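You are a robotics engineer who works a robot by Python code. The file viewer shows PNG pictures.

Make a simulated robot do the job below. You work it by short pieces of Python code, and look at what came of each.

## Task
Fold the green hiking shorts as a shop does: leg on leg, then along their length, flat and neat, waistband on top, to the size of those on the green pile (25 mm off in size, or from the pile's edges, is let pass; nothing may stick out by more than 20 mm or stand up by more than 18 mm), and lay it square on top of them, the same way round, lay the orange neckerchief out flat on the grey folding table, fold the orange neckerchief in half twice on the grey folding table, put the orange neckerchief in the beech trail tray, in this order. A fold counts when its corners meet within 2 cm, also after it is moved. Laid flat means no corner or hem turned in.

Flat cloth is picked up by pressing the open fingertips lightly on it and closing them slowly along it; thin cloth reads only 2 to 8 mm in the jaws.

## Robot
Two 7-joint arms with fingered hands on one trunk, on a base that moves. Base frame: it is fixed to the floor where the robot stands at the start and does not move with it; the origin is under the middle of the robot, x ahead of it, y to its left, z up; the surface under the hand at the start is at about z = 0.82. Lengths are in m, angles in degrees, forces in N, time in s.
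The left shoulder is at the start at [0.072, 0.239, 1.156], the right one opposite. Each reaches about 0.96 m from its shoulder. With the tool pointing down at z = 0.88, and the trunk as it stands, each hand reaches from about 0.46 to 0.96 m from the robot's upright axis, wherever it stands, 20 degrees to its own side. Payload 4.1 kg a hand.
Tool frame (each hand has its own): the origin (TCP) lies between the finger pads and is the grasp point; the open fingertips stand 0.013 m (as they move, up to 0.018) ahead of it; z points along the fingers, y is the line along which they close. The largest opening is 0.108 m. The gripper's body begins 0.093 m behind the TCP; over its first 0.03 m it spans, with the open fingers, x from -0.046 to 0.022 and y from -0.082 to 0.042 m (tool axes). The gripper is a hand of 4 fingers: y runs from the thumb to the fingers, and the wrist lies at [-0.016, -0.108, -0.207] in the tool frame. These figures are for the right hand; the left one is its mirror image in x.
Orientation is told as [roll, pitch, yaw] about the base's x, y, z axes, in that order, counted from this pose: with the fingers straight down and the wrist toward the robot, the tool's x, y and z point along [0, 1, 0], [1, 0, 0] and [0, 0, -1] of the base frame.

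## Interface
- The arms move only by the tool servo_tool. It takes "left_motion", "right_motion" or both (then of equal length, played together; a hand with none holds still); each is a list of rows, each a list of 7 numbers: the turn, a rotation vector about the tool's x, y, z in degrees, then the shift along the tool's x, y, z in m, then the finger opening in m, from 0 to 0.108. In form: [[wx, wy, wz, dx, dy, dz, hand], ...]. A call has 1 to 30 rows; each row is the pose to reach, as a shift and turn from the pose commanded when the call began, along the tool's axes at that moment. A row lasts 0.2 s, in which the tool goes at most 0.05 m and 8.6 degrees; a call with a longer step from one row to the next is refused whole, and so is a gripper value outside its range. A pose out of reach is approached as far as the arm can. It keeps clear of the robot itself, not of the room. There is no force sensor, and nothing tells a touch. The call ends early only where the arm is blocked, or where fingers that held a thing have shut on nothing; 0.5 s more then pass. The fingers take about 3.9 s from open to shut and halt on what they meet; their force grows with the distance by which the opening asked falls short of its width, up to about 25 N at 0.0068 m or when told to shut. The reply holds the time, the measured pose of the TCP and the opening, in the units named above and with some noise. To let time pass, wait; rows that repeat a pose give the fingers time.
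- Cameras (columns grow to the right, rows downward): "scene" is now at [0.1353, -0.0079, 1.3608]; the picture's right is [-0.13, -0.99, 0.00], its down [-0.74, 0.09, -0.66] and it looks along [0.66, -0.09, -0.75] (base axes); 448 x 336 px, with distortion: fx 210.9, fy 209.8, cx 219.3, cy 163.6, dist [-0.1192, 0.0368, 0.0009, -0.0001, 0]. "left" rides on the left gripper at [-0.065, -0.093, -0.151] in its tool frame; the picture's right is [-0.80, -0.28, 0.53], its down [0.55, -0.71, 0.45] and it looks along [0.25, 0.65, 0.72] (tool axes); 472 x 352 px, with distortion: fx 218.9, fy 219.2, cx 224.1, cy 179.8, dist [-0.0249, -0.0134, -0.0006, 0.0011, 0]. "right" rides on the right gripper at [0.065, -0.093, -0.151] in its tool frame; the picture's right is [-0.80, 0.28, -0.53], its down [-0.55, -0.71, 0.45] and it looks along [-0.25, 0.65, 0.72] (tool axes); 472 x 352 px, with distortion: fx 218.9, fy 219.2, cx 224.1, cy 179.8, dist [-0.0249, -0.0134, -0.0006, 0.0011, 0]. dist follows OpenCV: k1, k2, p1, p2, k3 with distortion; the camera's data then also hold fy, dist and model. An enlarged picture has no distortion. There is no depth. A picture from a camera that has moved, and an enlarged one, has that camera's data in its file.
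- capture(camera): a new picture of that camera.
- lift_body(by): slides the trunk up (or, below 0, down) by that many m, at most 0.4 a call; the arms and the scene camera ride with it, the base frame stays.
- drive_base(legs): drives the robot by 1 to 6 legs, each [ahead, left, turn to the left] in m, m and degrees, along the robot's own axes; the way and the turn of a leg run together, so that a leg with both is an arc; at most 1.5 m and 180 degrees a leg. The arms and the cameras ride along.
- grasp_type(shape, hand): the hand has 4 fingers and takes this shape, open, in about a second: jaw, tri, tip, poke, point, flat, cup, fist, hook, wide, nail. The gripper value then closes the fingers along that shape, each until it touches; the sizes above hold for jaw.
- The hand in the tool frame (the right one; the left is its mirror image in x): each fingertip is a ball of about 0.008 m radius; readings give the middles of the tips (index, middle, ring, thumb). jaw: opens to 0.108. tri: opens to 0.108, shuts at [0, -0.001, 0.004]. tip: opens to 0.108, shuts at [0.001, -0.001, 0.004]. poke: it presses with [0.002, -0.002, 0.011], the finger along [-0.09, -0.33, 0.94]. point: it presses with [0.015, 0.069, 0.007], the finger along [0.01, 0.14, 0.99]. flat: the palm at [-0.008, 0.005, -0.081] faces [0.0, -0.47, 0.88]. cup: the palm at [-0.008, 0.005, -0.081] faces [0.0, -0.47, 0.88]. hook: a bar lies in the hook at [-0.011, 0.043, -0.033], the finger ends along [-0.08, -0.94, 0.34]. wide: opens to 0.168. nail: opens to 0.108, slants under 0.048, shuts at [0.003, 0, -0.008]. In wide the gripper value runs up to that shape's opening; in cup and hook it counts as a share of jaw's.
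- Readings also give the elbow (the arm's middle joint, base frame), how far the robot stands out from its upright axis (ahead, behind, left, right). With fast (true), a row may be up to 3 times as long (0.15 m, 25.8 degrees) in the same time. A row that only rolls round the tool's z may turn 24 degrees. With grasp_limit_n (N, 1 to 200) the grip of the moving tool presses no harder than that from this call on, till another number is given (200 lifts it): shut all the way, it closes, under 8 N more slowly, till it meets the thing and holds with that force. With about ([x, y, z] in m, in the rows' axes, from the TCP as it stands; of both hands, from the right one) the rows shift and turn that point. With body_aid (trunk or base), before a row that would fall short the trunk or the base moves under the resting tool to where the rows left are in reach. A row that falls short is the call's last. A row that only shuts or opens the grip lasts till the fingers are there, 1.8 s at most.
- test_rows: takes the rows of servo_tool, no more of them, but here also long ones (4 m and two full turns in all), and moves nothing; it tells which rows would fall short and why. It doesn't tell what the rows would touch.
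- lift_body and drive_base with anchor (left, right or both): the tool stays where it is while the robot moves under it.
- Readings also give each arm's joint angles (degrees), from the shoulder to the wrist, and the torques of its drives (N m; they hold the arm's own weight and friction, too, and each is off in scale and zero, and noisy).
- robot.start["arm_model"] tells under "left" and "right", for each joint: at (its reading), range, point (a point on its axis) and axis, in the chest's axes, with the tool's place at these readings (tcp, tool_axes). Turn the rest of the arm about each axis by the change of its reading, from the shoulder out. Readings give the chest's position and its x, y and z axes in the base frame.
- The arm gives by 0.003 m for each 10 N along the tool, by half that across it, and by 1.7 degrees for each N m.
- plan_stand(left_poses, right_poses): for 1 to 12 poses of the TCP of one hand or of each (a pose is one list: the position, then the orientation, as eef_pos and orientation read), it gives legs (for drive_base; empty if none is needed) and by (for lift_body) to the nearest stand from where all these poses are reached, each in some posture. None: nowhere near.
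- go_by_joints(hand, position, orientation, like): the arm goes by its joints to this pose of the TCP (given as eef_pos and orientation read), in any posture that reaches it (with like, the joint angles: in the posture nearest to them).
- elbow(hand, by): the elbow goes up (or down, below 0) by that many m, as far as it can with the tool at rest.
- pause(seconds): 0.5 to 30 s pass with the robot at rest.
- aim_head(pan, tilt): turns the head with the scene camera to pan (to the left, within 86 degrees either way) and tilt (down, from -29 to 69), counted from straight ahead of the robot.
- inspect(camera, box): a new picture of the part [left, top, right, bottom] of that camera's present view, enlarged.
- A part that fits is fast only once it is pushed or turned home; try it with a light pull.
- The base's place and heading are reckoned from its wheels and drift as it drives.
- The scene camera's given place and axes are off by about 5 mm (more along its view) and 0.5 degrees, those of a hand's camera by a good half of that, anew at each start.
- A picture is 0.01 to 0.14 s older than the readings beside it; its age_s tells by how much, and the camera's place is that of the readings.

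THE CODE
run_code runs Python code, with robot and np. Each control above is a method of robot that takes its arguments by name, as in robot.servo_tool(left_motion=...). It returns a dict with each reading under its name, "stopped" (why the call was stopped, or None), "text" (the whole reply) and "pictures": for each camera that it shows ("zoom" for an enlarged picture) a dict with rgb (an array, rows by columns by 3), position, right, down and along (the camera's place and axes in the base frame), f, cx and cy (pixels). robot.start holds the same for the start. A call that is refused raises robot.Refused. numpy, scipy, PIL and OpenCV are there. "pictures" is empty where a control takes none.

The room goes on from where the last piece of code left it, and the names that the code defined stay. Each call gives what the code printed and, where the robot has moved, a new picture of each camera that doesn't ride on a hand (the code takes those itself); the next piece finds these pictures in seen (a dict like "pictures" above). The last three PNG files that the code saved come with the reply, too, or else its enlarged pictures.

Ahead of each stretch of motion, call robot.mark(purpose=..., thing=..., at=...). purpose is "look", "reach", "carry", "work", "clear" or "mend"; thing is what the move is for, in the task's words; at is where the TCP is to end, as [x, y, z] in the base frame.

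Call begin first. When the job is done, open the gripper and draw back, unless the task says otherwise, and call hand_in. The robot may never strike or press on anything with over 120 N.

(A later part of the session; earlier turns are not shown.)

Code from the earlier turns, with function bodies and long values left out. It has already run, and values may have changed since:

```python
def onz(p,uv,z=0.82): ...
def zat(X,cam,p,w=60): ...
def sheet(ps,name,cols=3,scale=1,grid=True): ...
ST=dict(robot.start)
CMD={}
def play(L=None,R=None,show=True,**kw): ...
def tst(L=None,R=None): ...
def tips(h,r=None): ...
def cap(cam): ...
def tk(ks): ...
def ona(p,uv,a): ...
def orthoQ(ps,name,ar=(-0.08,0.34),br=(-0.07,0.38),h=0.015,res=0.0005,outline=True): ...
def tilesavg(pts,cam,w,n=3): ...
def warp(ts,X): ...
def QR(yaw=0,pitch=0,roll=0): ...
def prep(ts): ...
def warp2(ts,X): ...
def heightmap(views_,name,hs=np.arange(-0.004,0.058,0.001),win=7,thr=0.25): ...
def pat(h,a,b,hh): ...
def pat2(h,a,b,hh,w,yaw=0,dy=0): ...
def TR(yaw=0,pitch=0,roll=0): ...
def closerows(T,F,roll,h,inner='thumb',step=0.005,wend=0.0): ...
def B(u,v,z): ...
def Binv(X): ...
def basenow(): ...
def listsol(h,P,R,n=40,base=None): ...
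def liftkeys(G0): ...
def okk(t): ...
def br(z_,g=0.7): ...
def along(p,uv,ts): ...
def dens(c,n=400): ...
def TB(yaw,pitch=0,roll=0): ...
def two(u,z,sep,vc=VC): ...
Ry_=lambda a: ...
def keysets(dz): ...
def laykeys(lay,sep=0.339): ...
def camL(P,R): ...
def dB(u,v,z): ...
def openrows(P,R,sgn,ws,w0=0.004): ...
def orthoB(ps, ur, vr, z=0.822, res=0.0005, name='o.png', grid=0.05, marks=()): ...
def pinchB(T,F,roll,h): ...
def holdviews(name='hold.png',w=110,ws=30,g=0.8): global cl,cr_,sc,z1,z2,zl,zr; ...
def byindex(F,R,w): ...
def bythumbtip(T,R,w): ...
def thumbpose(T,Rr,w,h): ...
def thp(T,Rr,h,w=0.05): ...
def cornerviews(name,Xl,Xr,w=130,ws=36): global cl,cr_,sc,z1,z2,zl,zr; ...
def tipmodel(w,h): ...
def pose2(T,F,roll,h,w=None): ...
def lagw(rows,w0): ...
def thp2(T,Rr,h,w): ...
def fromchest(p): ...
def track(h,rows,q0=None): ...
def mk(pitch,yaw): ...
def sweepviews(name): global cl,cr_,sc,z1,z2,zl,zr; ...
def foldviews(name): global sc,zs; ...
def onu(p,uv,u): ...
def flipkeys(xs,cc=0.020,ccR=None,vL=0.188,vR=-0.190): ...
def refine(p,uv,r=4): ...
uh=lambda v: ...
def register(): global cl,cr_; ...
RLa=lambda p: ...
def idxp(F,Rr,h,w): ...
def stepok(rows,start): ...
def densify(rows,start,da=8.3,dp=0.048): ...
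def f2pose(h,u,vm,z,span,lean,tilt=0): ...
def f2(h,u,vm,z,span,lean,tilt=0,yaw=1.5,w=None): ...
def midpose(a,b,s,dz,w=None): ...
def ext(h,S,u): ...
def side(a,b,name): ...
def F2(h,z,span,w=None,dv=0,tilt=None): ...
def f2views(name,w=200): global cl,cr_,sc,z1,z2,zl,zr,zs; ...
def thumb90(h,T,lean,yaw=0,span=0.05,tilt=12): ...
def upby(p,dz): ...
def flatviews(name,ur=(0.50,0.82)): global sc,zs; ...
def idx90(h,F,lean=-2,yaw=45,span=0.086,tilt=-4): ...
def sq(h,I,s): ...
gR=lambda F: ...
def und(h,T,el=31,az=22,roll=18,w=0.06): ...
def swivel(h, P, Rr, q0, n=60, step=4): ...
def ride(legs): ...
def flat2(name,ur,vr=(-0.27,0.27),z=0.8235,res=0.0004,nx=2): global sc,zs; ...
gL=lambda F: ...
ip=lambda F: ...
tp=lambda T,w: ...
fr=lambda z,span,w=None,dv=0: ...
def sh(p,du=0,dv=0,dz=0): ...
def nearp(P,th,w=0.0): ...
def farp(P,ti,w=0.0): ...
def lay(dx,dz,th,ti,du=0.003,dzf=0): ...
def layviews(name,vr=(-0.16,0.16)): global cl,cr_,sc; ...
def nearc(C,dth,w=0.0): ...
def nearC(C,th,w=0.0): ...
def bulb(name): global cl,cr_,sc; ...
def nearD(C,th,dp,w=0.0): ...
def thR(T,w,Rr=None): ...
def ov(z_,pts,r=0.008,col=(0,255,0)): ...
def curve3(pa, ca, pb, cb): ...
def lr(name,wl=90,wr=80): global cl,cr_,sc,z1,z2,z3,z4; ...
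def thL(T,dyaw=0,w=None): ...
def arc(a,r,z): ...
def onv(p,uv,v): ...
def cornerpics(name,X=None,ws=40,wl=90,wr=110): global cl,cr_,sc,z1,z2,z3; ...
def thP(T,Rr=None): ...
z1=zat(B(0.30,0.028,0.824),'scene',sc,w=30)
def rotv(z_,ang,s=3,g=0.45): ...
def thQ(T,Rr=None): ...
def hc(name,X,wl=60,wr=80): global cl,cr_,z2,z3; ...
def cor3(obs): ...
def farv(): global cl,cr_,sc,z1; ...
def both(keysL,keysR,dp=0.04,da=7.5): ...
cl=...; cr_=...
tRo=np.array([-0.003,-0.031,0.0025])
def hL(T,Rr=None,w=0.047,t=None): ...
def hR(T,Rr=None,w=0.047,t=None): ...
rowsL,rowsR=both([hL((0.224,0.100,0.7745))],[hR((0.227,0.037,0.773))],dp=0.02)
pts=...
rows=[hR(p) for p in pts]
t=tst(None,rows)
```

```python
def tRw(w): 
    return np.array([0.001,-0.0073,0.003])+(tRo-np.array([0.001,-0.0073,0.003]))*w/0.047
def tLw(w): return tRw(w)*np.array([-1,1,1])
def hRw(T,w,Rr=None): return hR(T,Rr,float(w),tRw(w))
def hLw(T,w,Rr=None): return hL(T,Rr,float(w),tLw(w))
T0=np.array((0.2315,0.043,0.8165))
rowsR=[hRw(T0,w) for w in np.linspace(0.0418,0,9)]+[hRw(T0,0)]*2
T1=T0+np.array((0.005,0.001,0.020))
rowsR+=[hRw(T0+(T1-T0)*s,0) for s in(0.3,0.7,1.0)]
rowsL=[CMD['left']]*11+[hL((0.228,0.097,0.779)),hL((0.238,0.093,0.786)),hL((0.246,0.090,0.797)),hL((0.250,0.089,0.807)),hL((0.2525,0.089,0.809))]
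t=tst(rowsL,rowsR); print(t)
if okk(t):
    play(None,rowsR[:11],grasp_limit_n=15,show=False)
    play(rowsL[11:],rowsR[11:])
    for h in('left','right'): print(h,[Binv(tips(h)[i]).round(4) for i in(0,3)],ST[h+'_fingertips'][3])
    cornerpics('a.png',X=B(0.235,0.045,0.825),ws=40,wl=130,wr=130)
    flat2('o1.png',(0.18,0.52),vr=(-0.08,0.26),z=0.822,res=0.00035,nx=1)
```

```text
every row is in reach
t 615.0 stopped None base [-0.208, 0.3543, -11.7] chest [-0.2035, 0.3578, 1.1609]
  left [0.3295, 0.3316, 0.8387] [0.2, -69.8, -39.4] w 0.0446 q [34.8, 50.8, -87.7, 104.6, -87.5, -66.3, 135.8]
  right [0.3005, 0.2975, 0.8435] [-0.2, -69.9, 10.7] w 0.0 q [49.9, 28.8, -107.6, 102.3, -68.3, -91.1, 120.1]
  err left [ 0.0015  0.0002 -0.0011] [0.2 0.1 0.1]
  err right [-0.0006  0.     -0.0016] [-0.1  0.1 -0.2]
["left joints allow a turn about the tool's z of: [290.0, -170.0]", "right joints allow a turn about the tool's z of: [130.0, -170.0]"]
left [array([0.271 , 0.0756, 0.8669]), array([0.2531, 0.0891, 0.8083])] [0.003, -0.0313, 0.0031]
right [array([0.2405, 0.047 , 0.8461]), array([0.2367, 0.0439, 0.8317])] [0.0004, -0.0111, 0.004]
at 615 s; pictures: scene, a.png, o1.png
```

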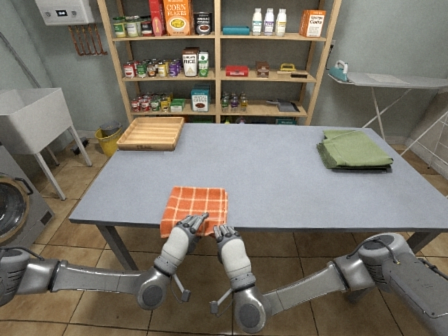

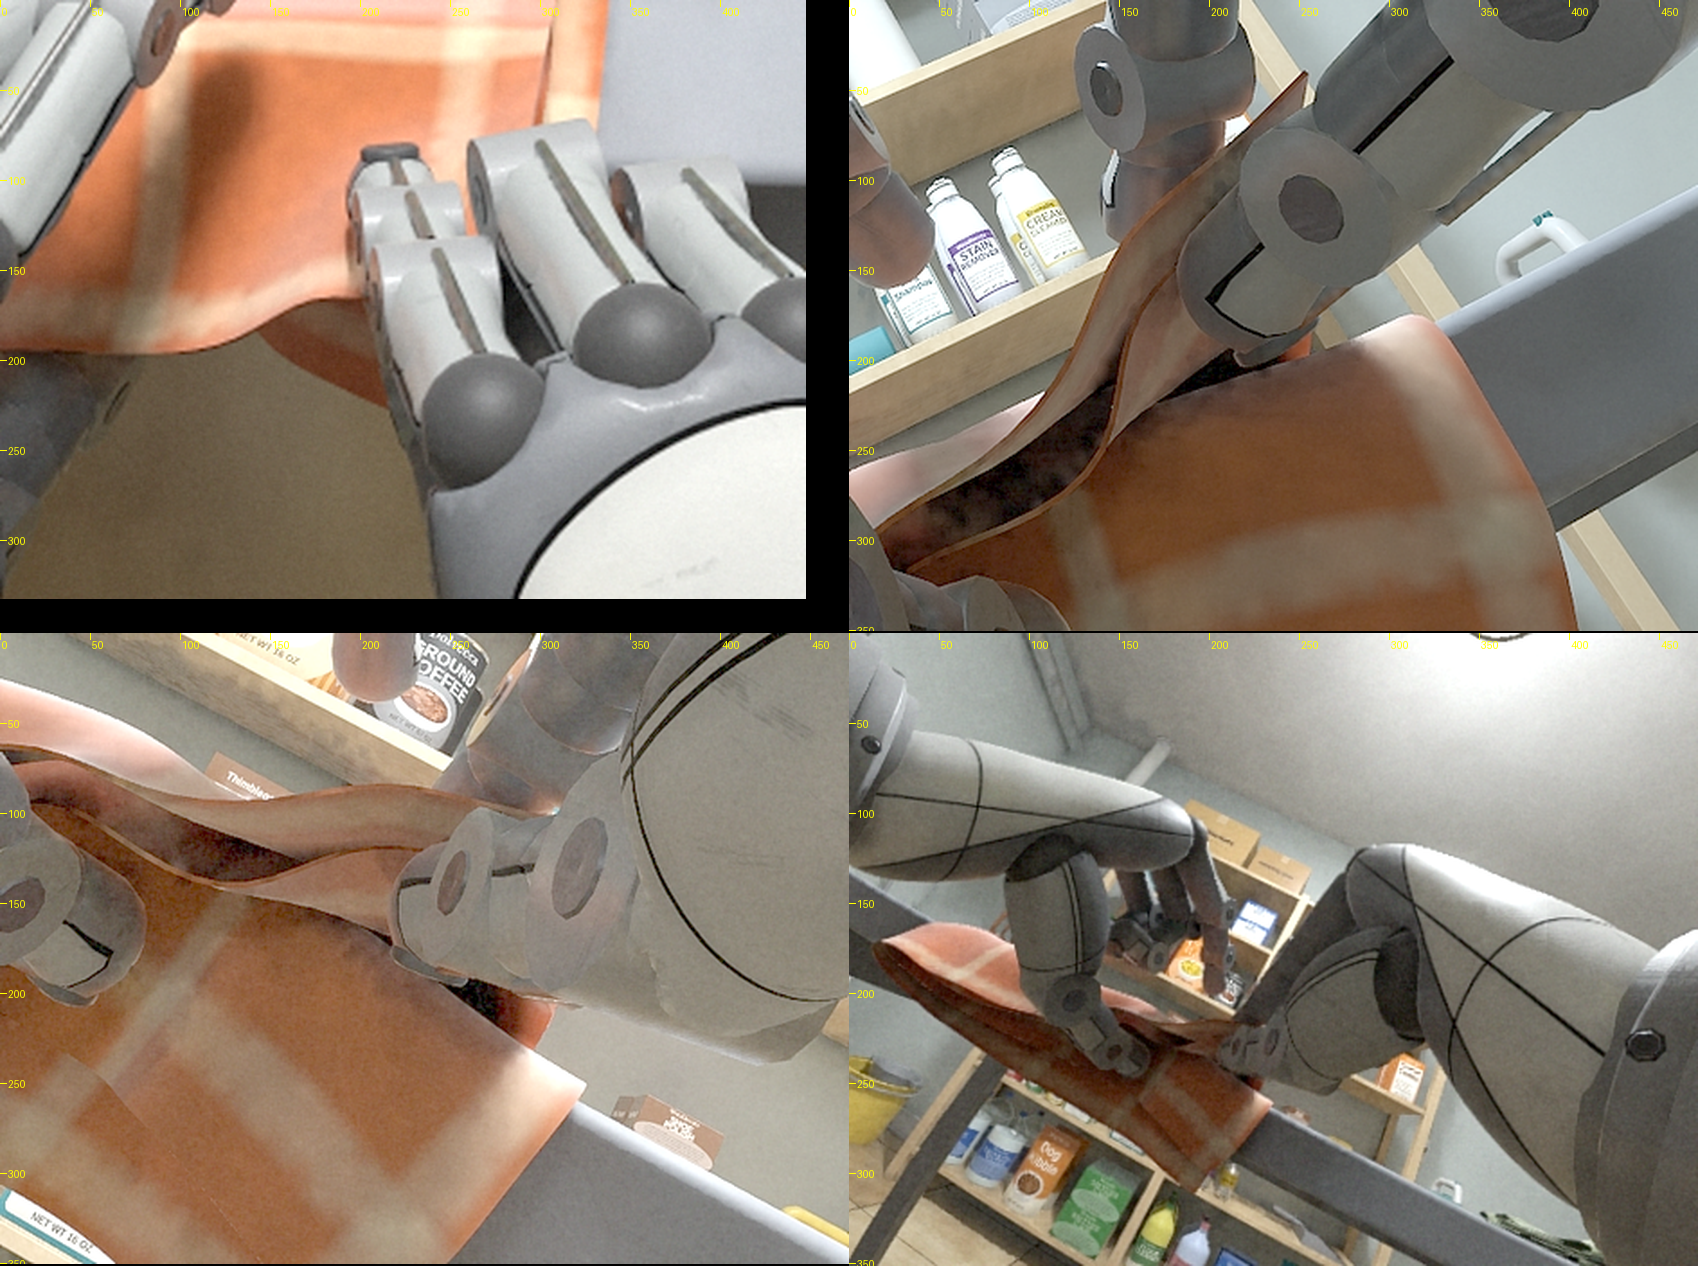

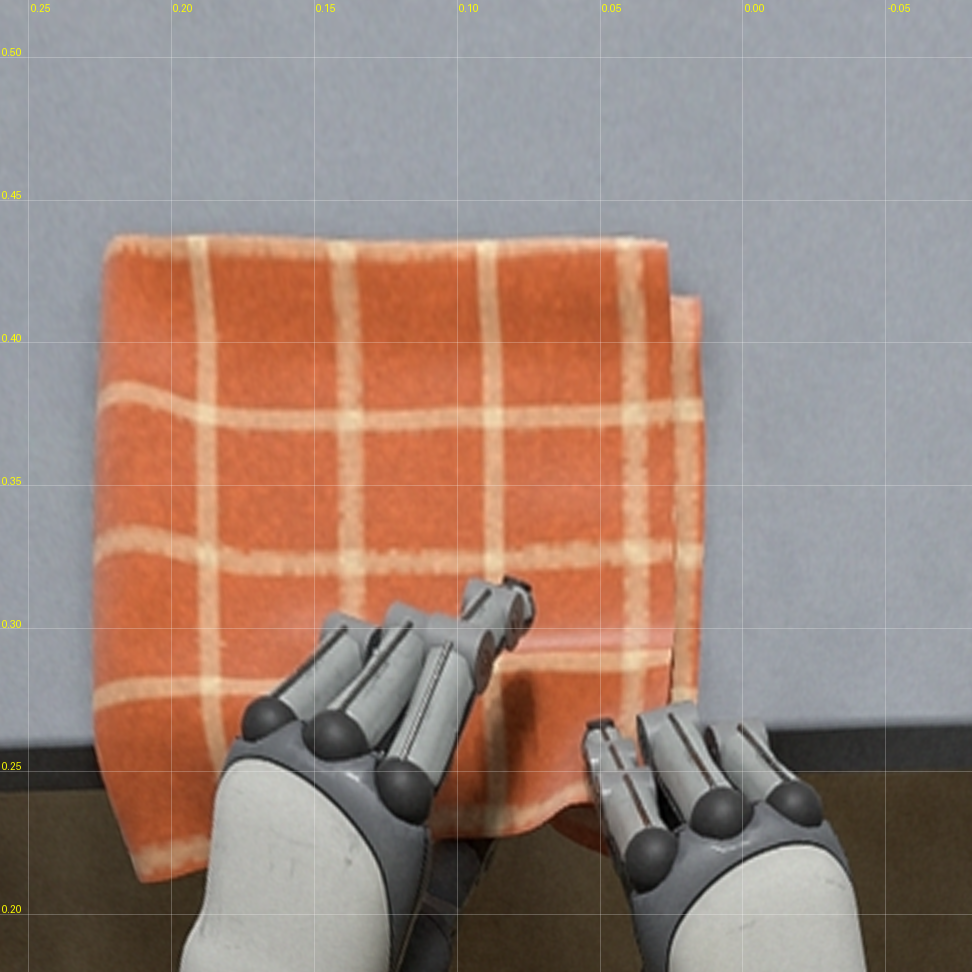

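```python
X=B(0.228,0.055,0.832)
za=zat(X,'right',cr_,w=70); zb=zat(X,'left',cl,w=80)
sheet([br(za,0.45),br(zb,0.45)],'a.png',2,2.0)
zc=zat(B(0.222,0.03,0.843),'left',cl,w=50); zd=zat(B(0.25,0.088,0.808),'right',cr_,w=70)
sheet([br(zc,0.45),br(zd,0.45)],'b.png',2,2.0)
```

```text
at 615 s; pictures: a.png, b.png
```

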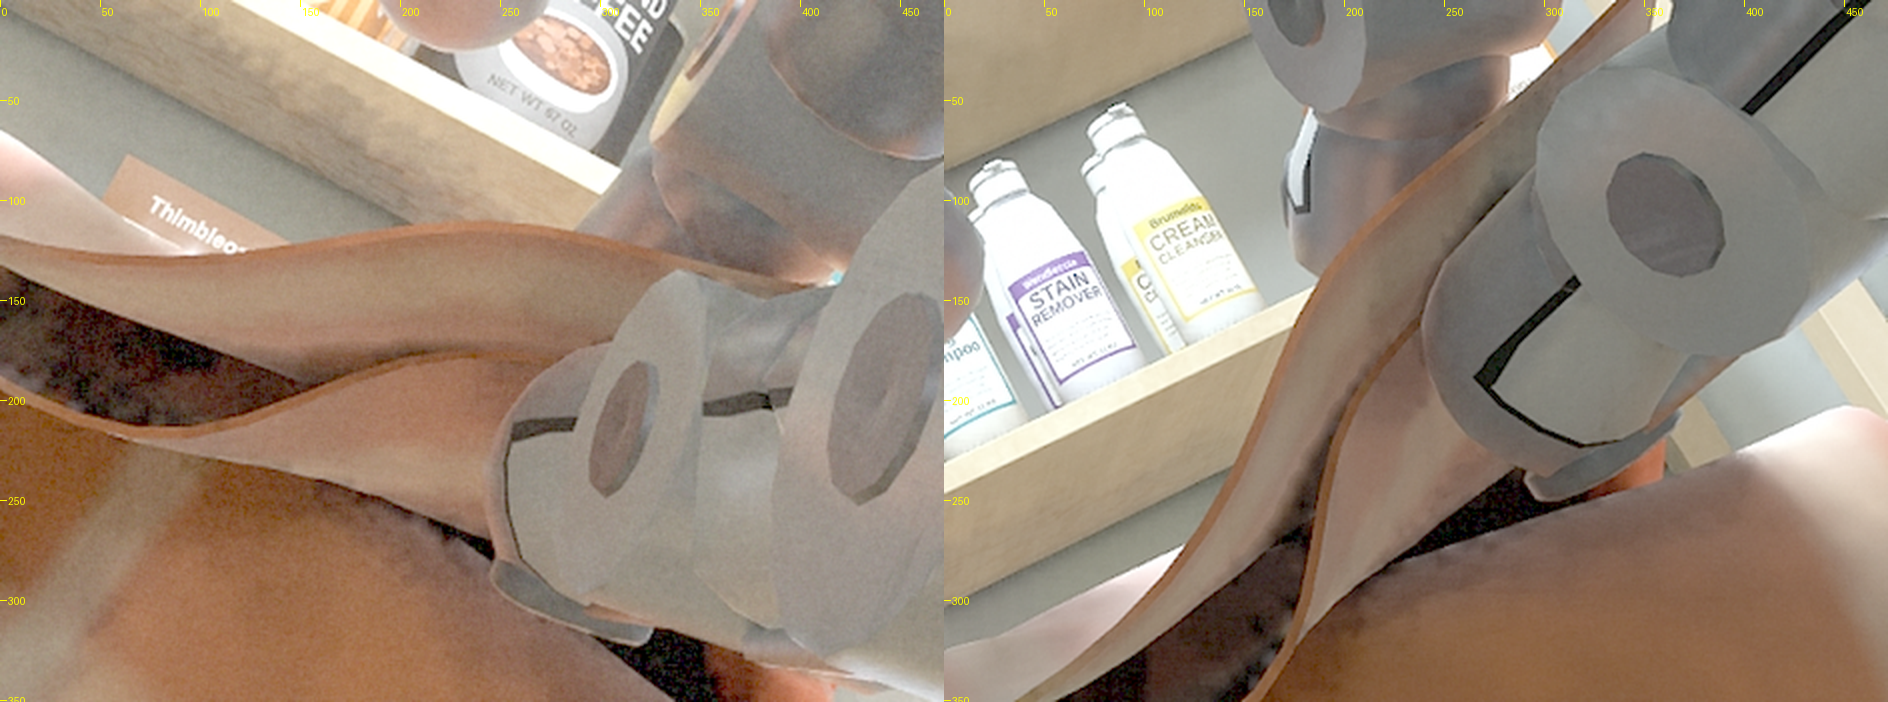

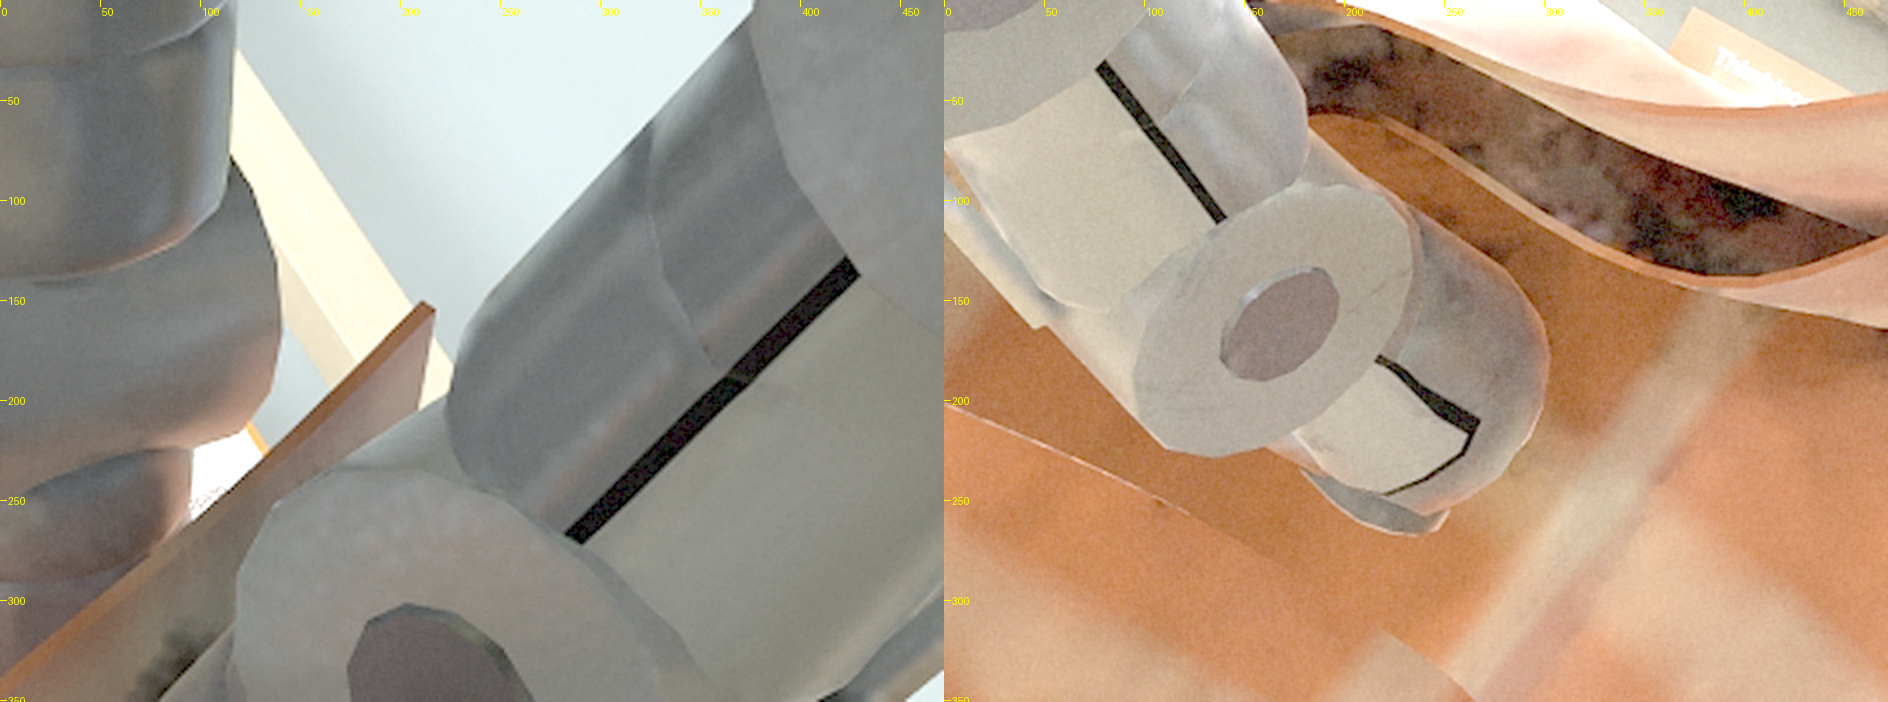

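```python
print('TR'); curve3(za,[(100,129),(130,126),(160,121),(190,116),(220,114),(250,114),(280,119),(310,127)],zb,[(40,350),(70,327),(100,298),(125,270),(145,238),(162,200),(178,160),(195,133),(220,108),(250,80),(285,50),(320,18)])
print('LR'); curve3(za,[(100,214),(130,205),(160,193),(190,182),(220,178),(250,179),(275,182)],zb,[(155,350),(170,328),(181,300),(186,270),(191,240),(199,208),(212,185),(237,158)])
for h in('left','right'): print(h,[Binv(tips(h)[i]).round(4) for i in(0,3)])
X=B(0.25,0.07,0.80); ze=zat(X,'right',cr_,w=110); zf=zat(X,'left',cl,w=140); sheet([br(ze,0.45),br(zf,0.45)],'b.png',2,2.0)
```

```text
TR
   (100, 129) [0.2213 0.0718 0.8288] 0.3
   (130, 126) [0.2217 0.069  0.8308] 0.2
   (160, 121) [0.2221 0.0663 0.833 ] 0.3
   (190, 116) [0.2227 0.0636 0.8352] 0.3
   (220, 114) [0.2233 0.0606 0.8372] 0.1
   (250, 114) [0.2219 0.0573 0.8386] 0.2
   (280, 119) [0.222  0.0539 0.8397] 0.1
   (310, 127) [0.2249 0.0506 0.8411] 0.2
LR
   (100, 214) [0.2351 0.0691 0.8216] 0.2
   (130, 205) [0.2351 0.0664 0.8242] 0.1
   (160, 193) [0.2353 0.0639 0.8272] 0.1
   (190, 182) [0.2357 0.0614 0.8302] 0.2
   (220, 178) [0.2384 0.0586 0.8327] 0.1
   (250, 179) [0.2407 0.0553 0.8347] 0.1
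   (275, 182) [0.2415 0.0524 0.836 ] 0.1
left [array([0.271 , 0.0756, 0.8669]), array([0.2531, 0.0891, 0.8083])]
right [array([0.2405, 0.047 , 0.8461]), array([0.2367, 0.0439, 0.8317])]
at 615 s; pictures: b.png
```

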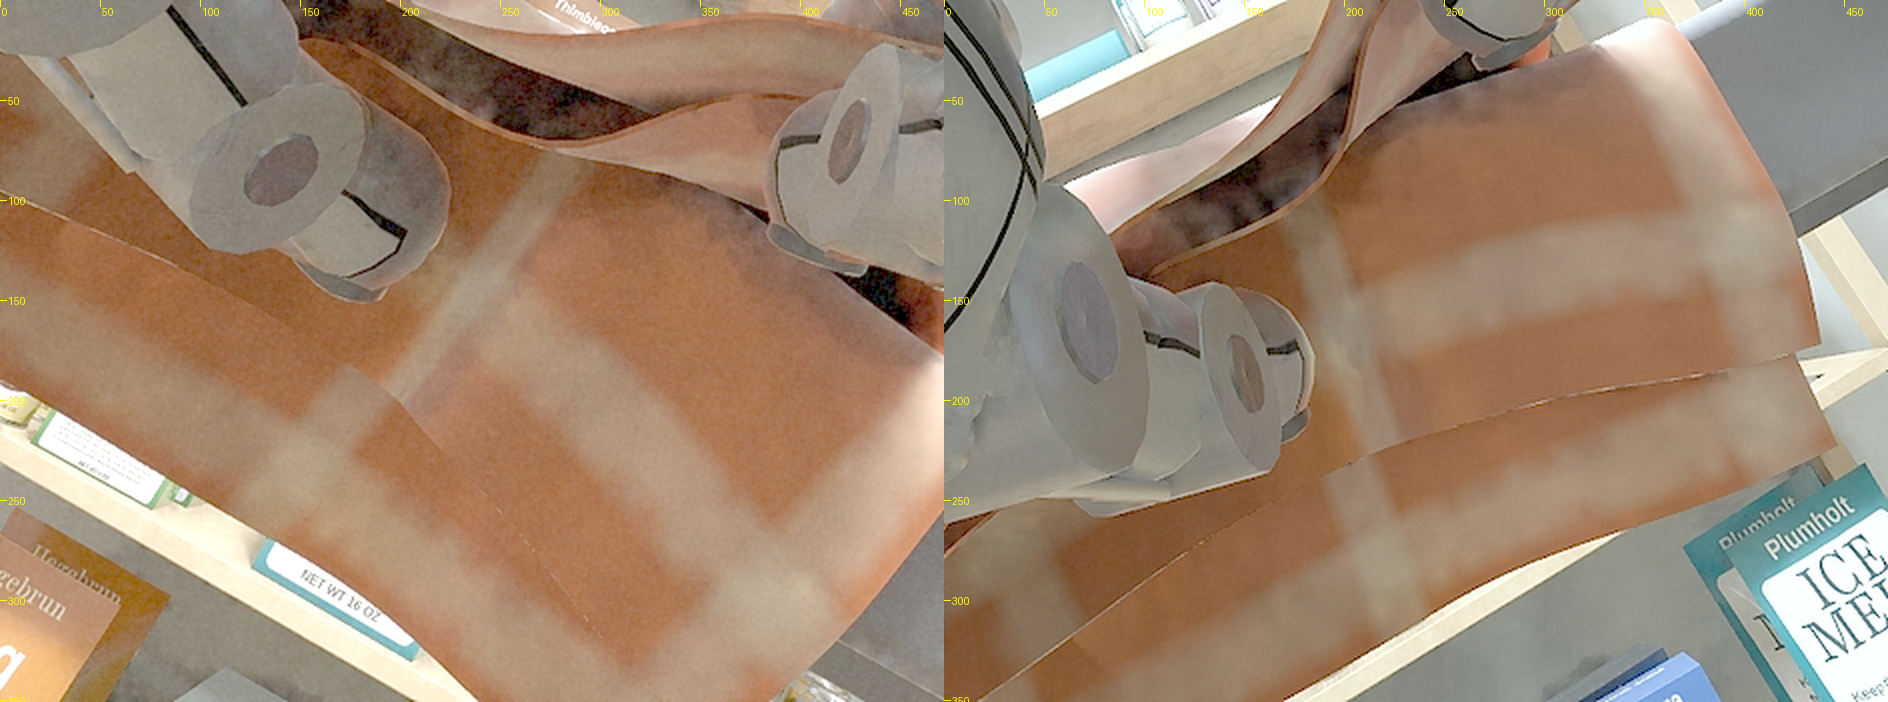

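```python
rows=[hL((0.2505,0.089,0.806)),hL((0.247,0.090,0.798)),hL((0.242,0.092,0.791)),hL((0.2375,0.093,0.790))]
t=tst(rows,None); print(t)
def hemv(name='a.png',X=None):
    global cl,cr_,ze,zf
    X=B(0.24,0.07,0.805) if X is None else X
    cl=cap('left'); cr_=cap('right')
    ze=zat(X,'right',cr_,w=130); zf=zat(X,'left',cl,w=170); sheet([br(ze,0.45),br(zf,0.45)],name,2,2.0)
if okk(t):
    play(rows,None)
    for h in('left','right'): print(h,[Binv(tips(h)[i]).round(4) for i in(0,3)])
    hemv(); flat2('o1.png',(0.18,0.52),vr=(-0.08,0.26),z=0.822,res=0.00035,nx=1)
```

```text
every row is in reach
t 616.4 stopped None base [-0.208, 0.3543, -11.7] chest [-0.2037, 0.3578, 1.1609]
  left [0.3156, 0.3386, 0.8201] [0.2, -69.8, -39.4] w 0.0446 q [32.7, 50.3, -88.5, 103.2, -90.1, -67.7, 137.0]
  right [0.3005, 0.2976, 0.8435] [-0.2, -69.9, 10.7] w 0.0 q [49.9, 28.8, -107.6, 102.3, -68.2, -91.1, 120.1]
  err left [ 0.0015  0.0003 -0.0007] [0.2 0.1 0.1]
["left joints allow a turn about the tool's z of: [280.0, -170.0]"]
left [array([0.256 , 0.0798, 0.8483]), array([0.2381, 0.0932, 0.7897])]
right [array([0.2405, 0.0471, 0.8461]), array([0.2366, 0.044 , 0.8317])]
at 616 s; pictures: scene, a.png, o1.png
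```

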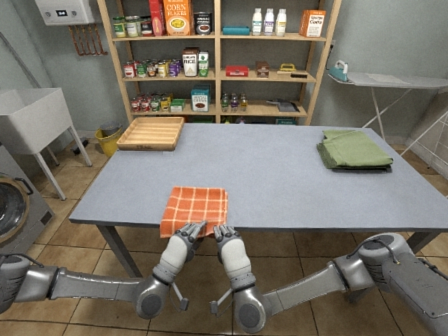

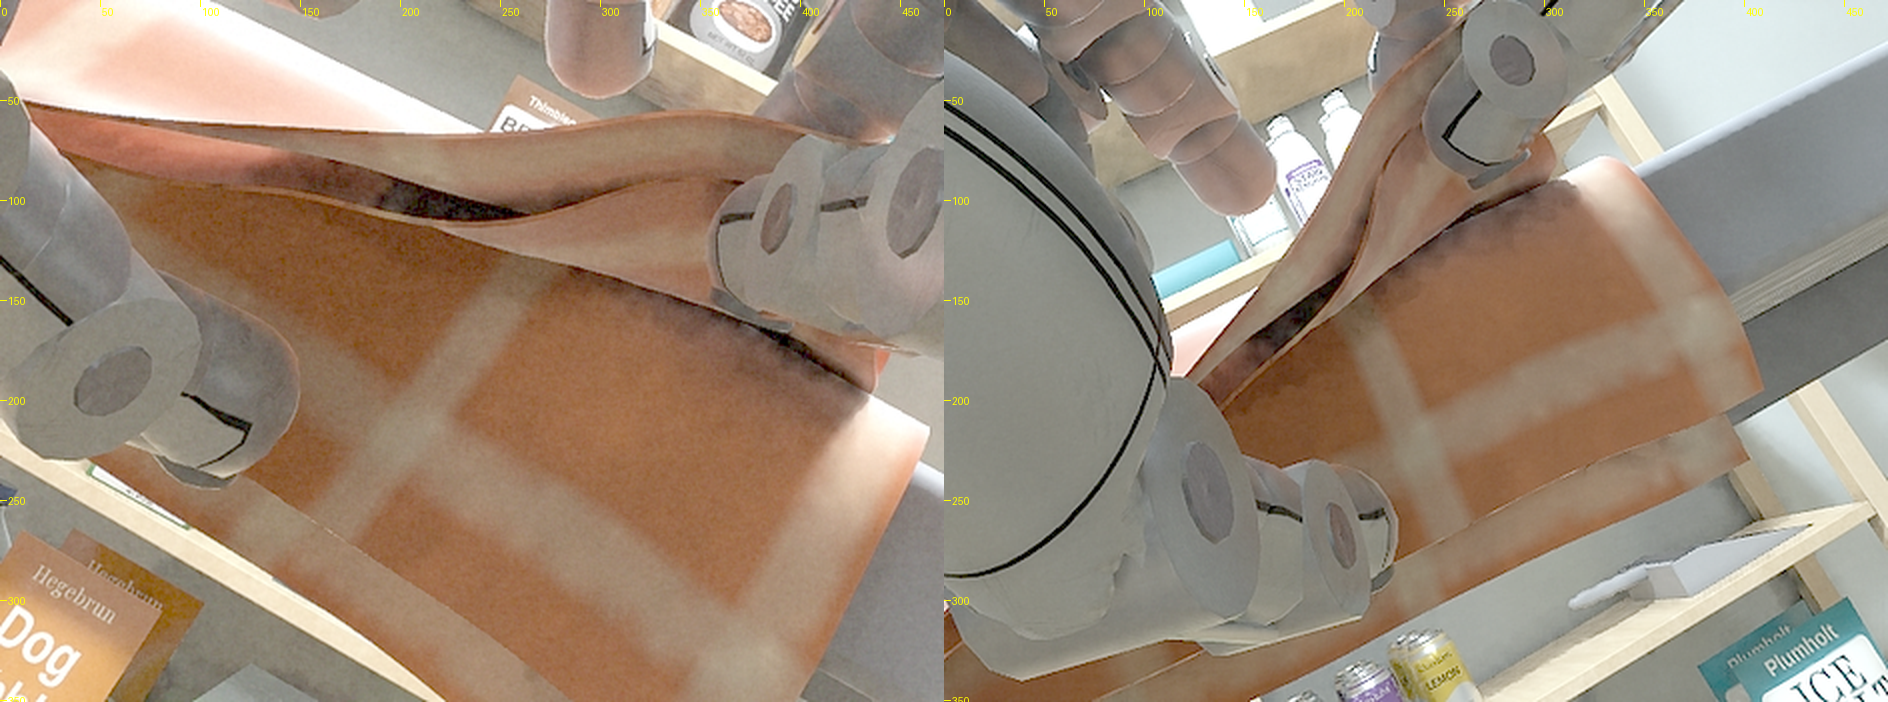

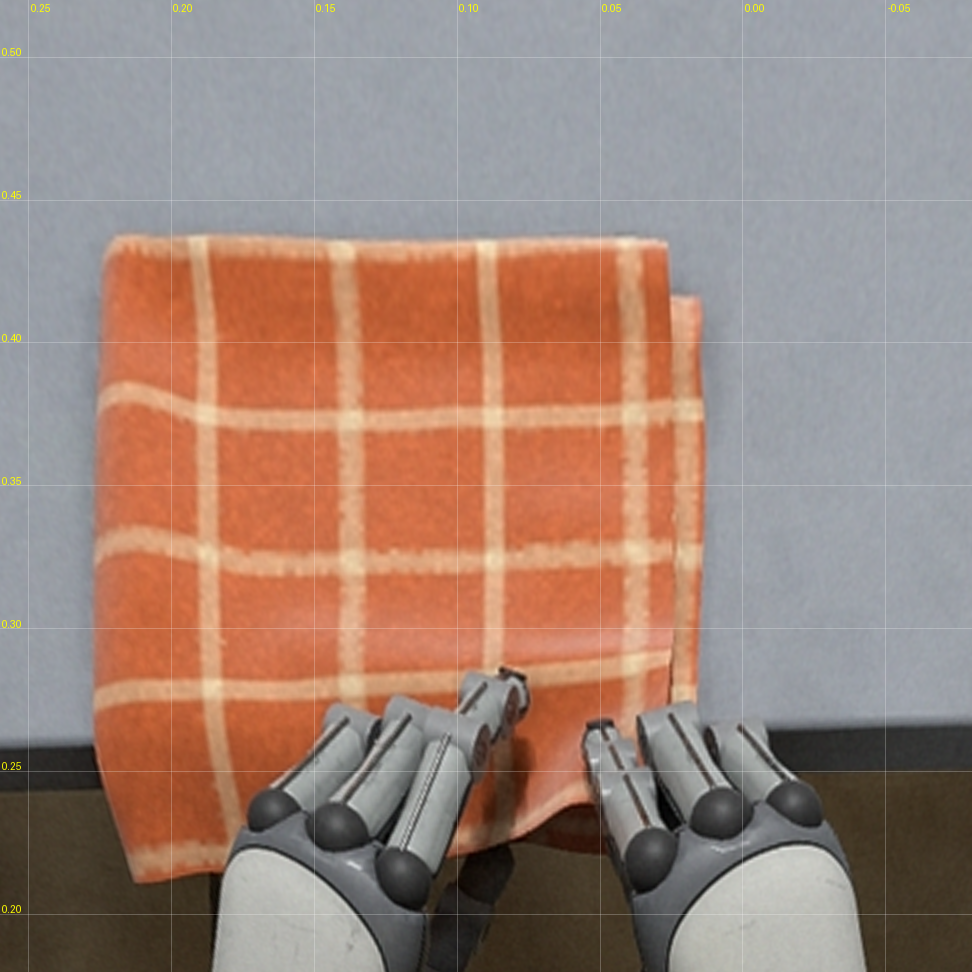

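```python
T2=T1+np.array((0.004,0.004,0.025))
rows=[hRw(T1+(T2-T1)*s,0) for s in(0.2,0.55,0.85,1.0)]
t=tst(None,rows); print(t)
if okk(t):
    play(None,rows)
    for h in('left','right'): print(h,[Binv(tips(h)[i]).round(4) for i in(0,3)])
    hemv(X=B(0.24,0.075,0.825)); flat2('o1.png',(0.18,0.52),vr=(-0.08,0.26),z=0.822,res=0.00035,nx=1)
```

```text
every row is in reach
t 617.7 stopped None base [-0.208, 0.3543, -11.7] chest [-0.2036, 0.3579, 1.1609]
  left [0.3157, 0.3387, 0.8202] [0.1, -69.8, -39.3] w 0.0446 q [32.7, 50.3, -88.5, 103.2, -90.1, -67.7, 137.0]
  right [0.3052, 0.3011, 0.8682] [-0.2, -69.9, 10.7] w 0.0 q [51.2, 29.5, -105.8, 105.6, -66.8, -90.3, 117.3]
  err right [-0.0006  0.0005 -0.0019] [-0.1  0.1 -0.2]
["right joints allow a turn about the tool's z of: [130.0, -170.0]"]
left [array([0.2561, 0.0799, 0.8484]), array([0.2381, 0.0933, 0.7898])]
right [array([0.2445, 0.0514, 0.8708]), array([0.2406, 0.0483, 0.8564])]
at 618 s; pictures: scene, a.png, o1.png
```

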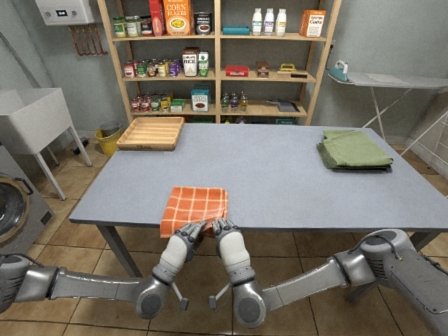

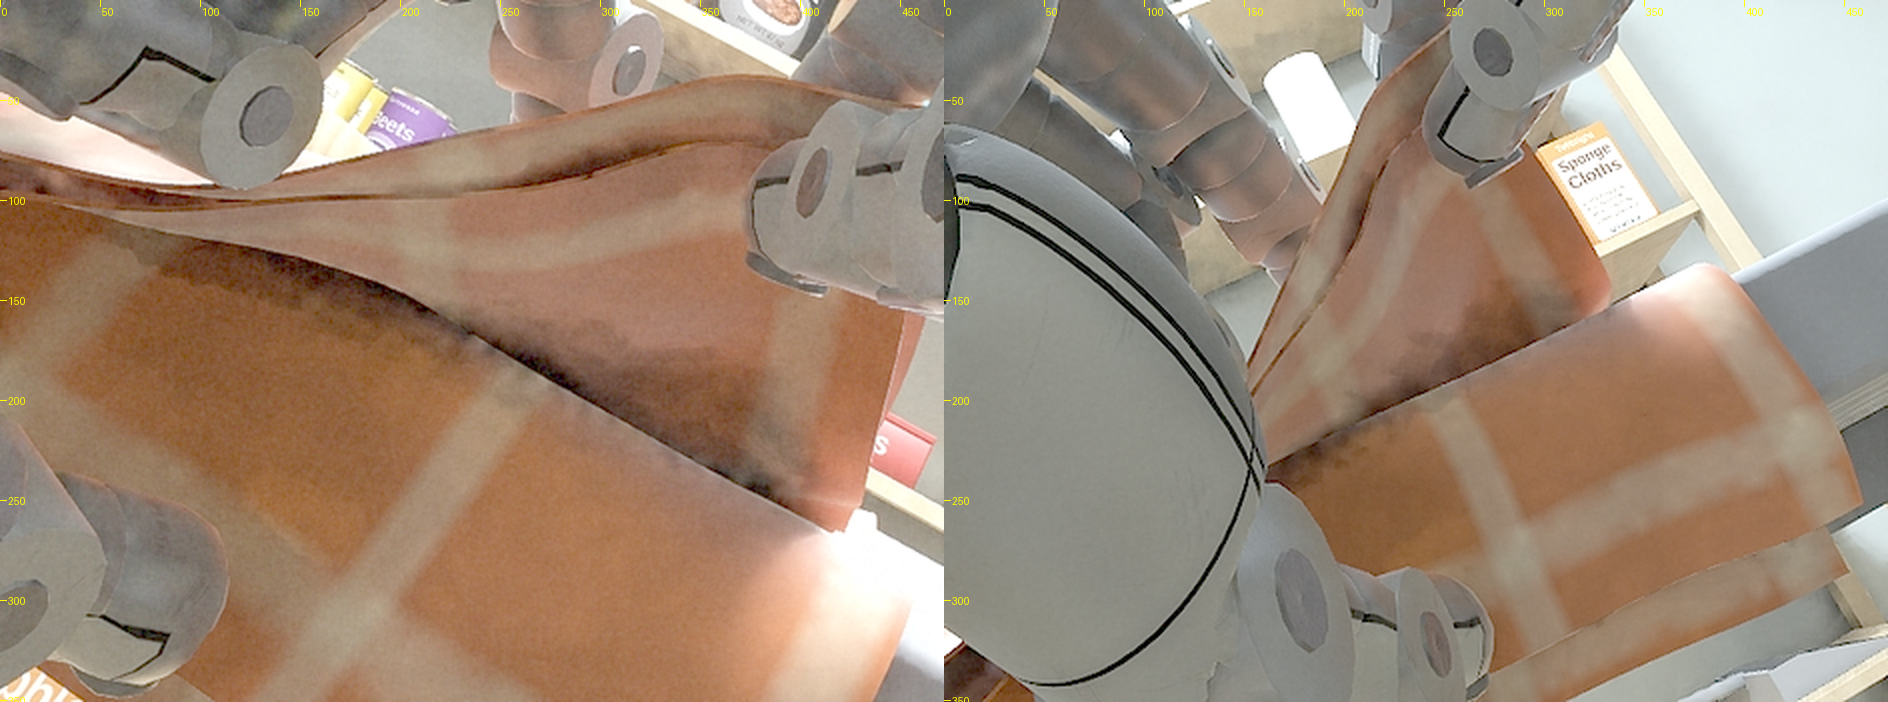

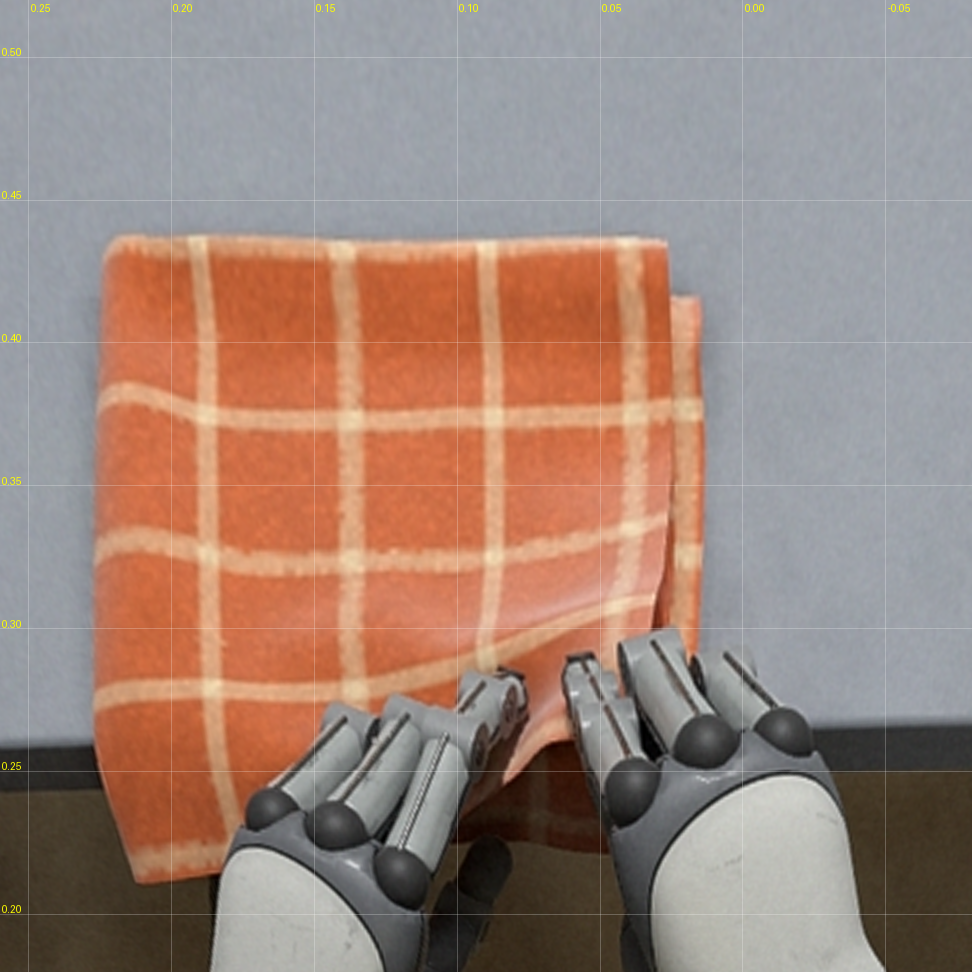

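```python
X=B(0.27,0.045,0.84)
za=zat(X,'right',cr_,w=80); zb=zat(X,'left',cl,w=90)
sheet([br(za,0.5),br(zb,0.5)],'a.png',2,2.0)
sc=cap('scene'); z5=zat(B(0.34,0.03,0.83),'scene',sc,w=34); sheet([br(z5,0.6)],'b.png',1,2.6)
```

```text
at 618 s; pictures: a.png, b.png
```

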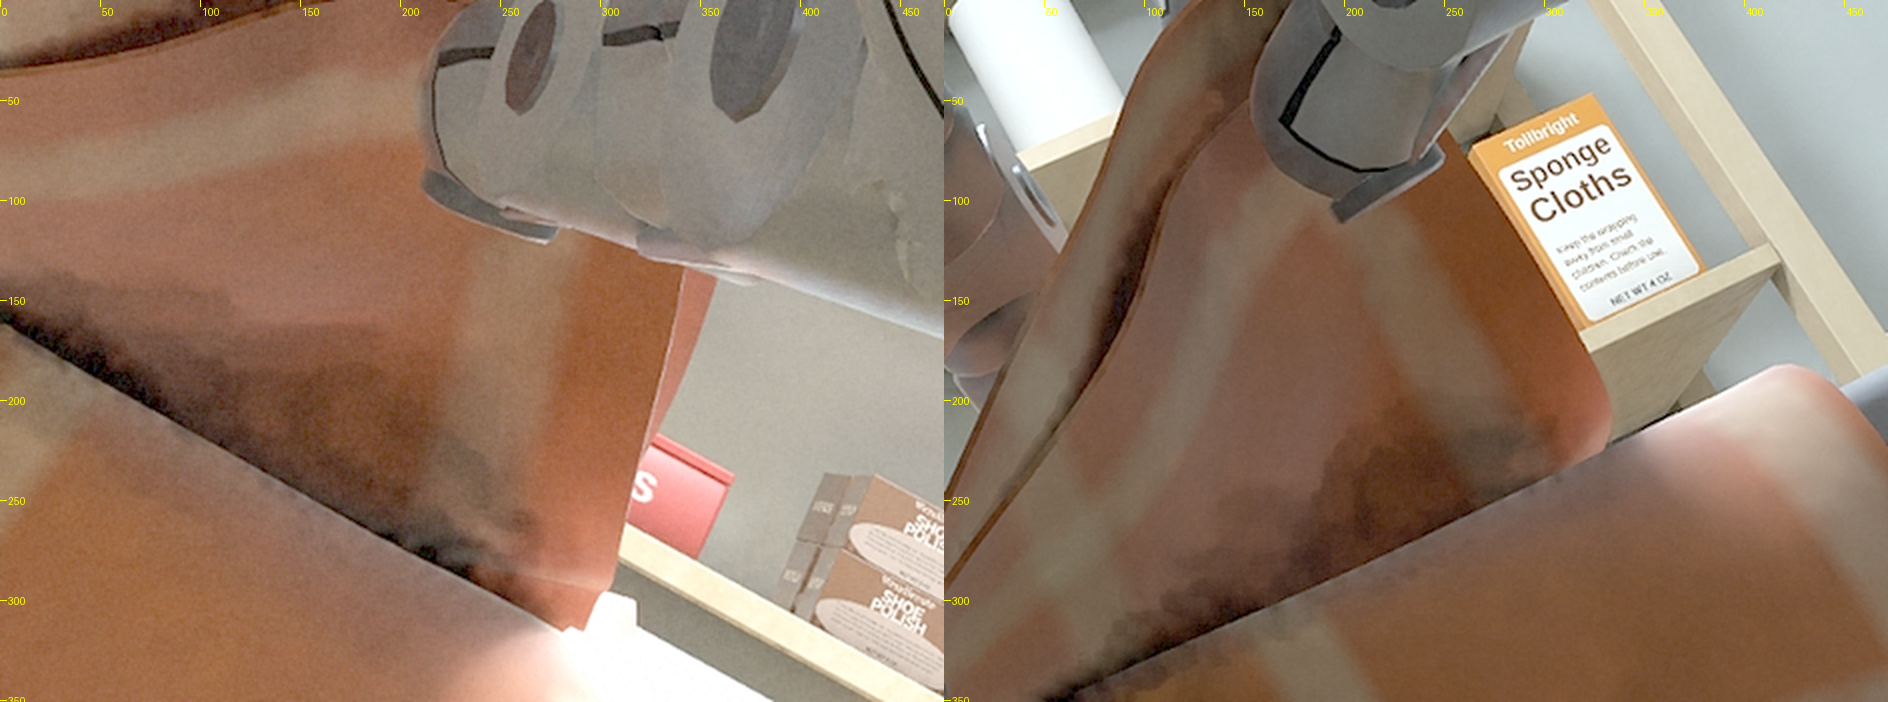

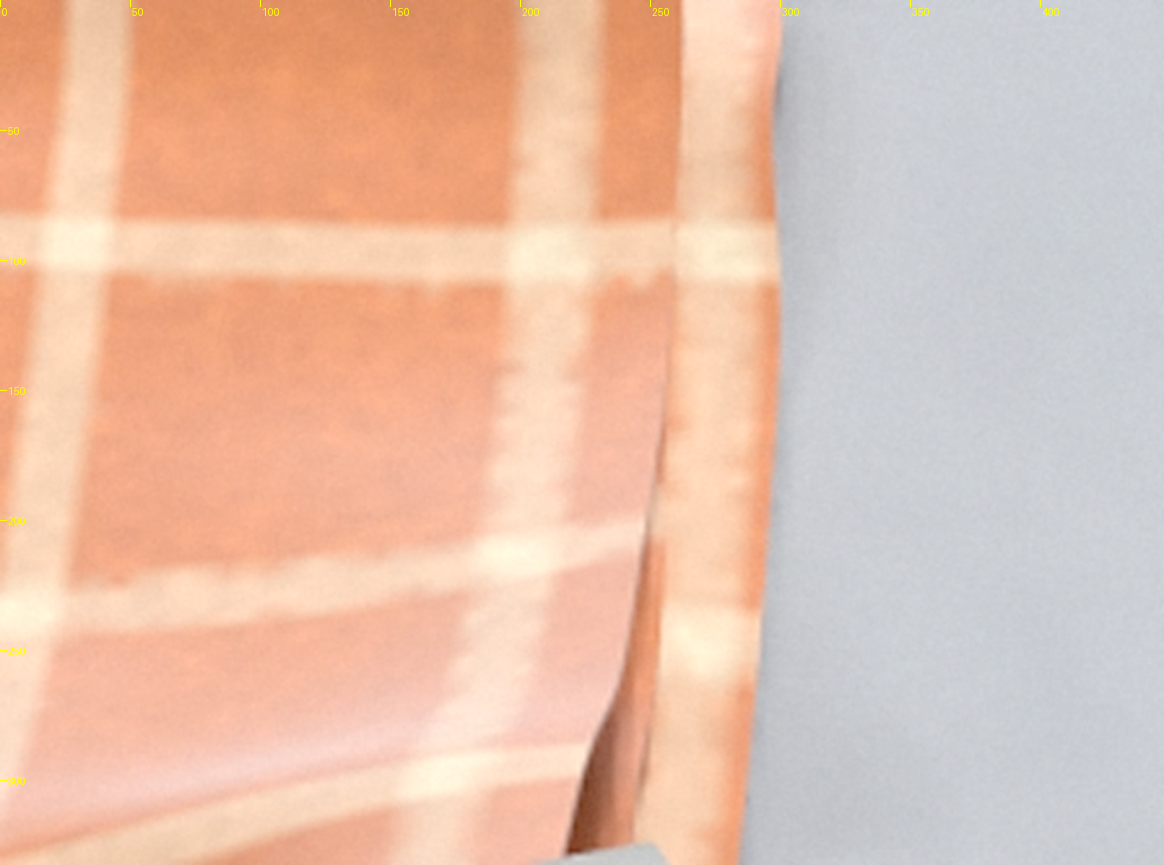

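```python
print('LR edge'); curve3(za,[(342,140),(337,170),(329,200),(321,230),(313,260),(306,290),(295,312)],zb,[(251,66),(270,95),(290,124),(310,153),(322,175),(333,200),(332,220)])
print('long stripe'); curve3(za,[(266,130),(258,160),(250,190),(240,220),(230,245)],zb,[(215,110),(228,140),(245,170),(265,200),(280,225)])
print('LR stripe end',[Binv(onz(z5,np.array((252,208.)),z)).round(4) for z in(0.822,0.825,0.828)],'LL',Binv(onz(z5,np.array((272,262.)),0.8212)).round(4))
X=B(0.235,0.075,0.845)
za=zat(X,'right',cr_,w=90); zb=zat(X,'left',cl,w=100)
sheet([br(za,0.5),br(zb,0.5)],'a.png',2,2.0)
```

```text
LR edge
   (342, 140) [0.2654 0.0325 0.8521] 0.1
   (337, 170) [0.2688 0.031  0.848 ] 0.0
   (329, 200) [0.2708 0.03   0.8434] 0.1
   (321, 230) [0.2727 0.029  0.8388] 0.1
   (313, 260) [0.2768 0.0278 0.8343] 0.2
   (306, 290) [0.2857 0.0262 0.8298] 0.1
   (295, 312) [0.2859 0.0263 0.8259] 10.9
long stripe
   (266, 130) [0.2662 0.0441 0.848 ] 0.2
   (258, 160) [0.2702 0.0431 0.8436] 0.1
   (250, 190) [0.2729 0.0421 0.839 ] 0.1
   (240, 220) [0.2744 0.0414 0.8343] 0.1
   (230, 245) [0.2754 0.0411 0.8302] 0.1
LR stripe end [array([0.3377, 0.0249, 0.822 ]), array([0.3352, 0.0248, 0.825 ]), array([0.3328, 0.0247, 0.828 ])] LL [0.3212 0.019  0.8212]
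at 618 s; pictures: a.png
```

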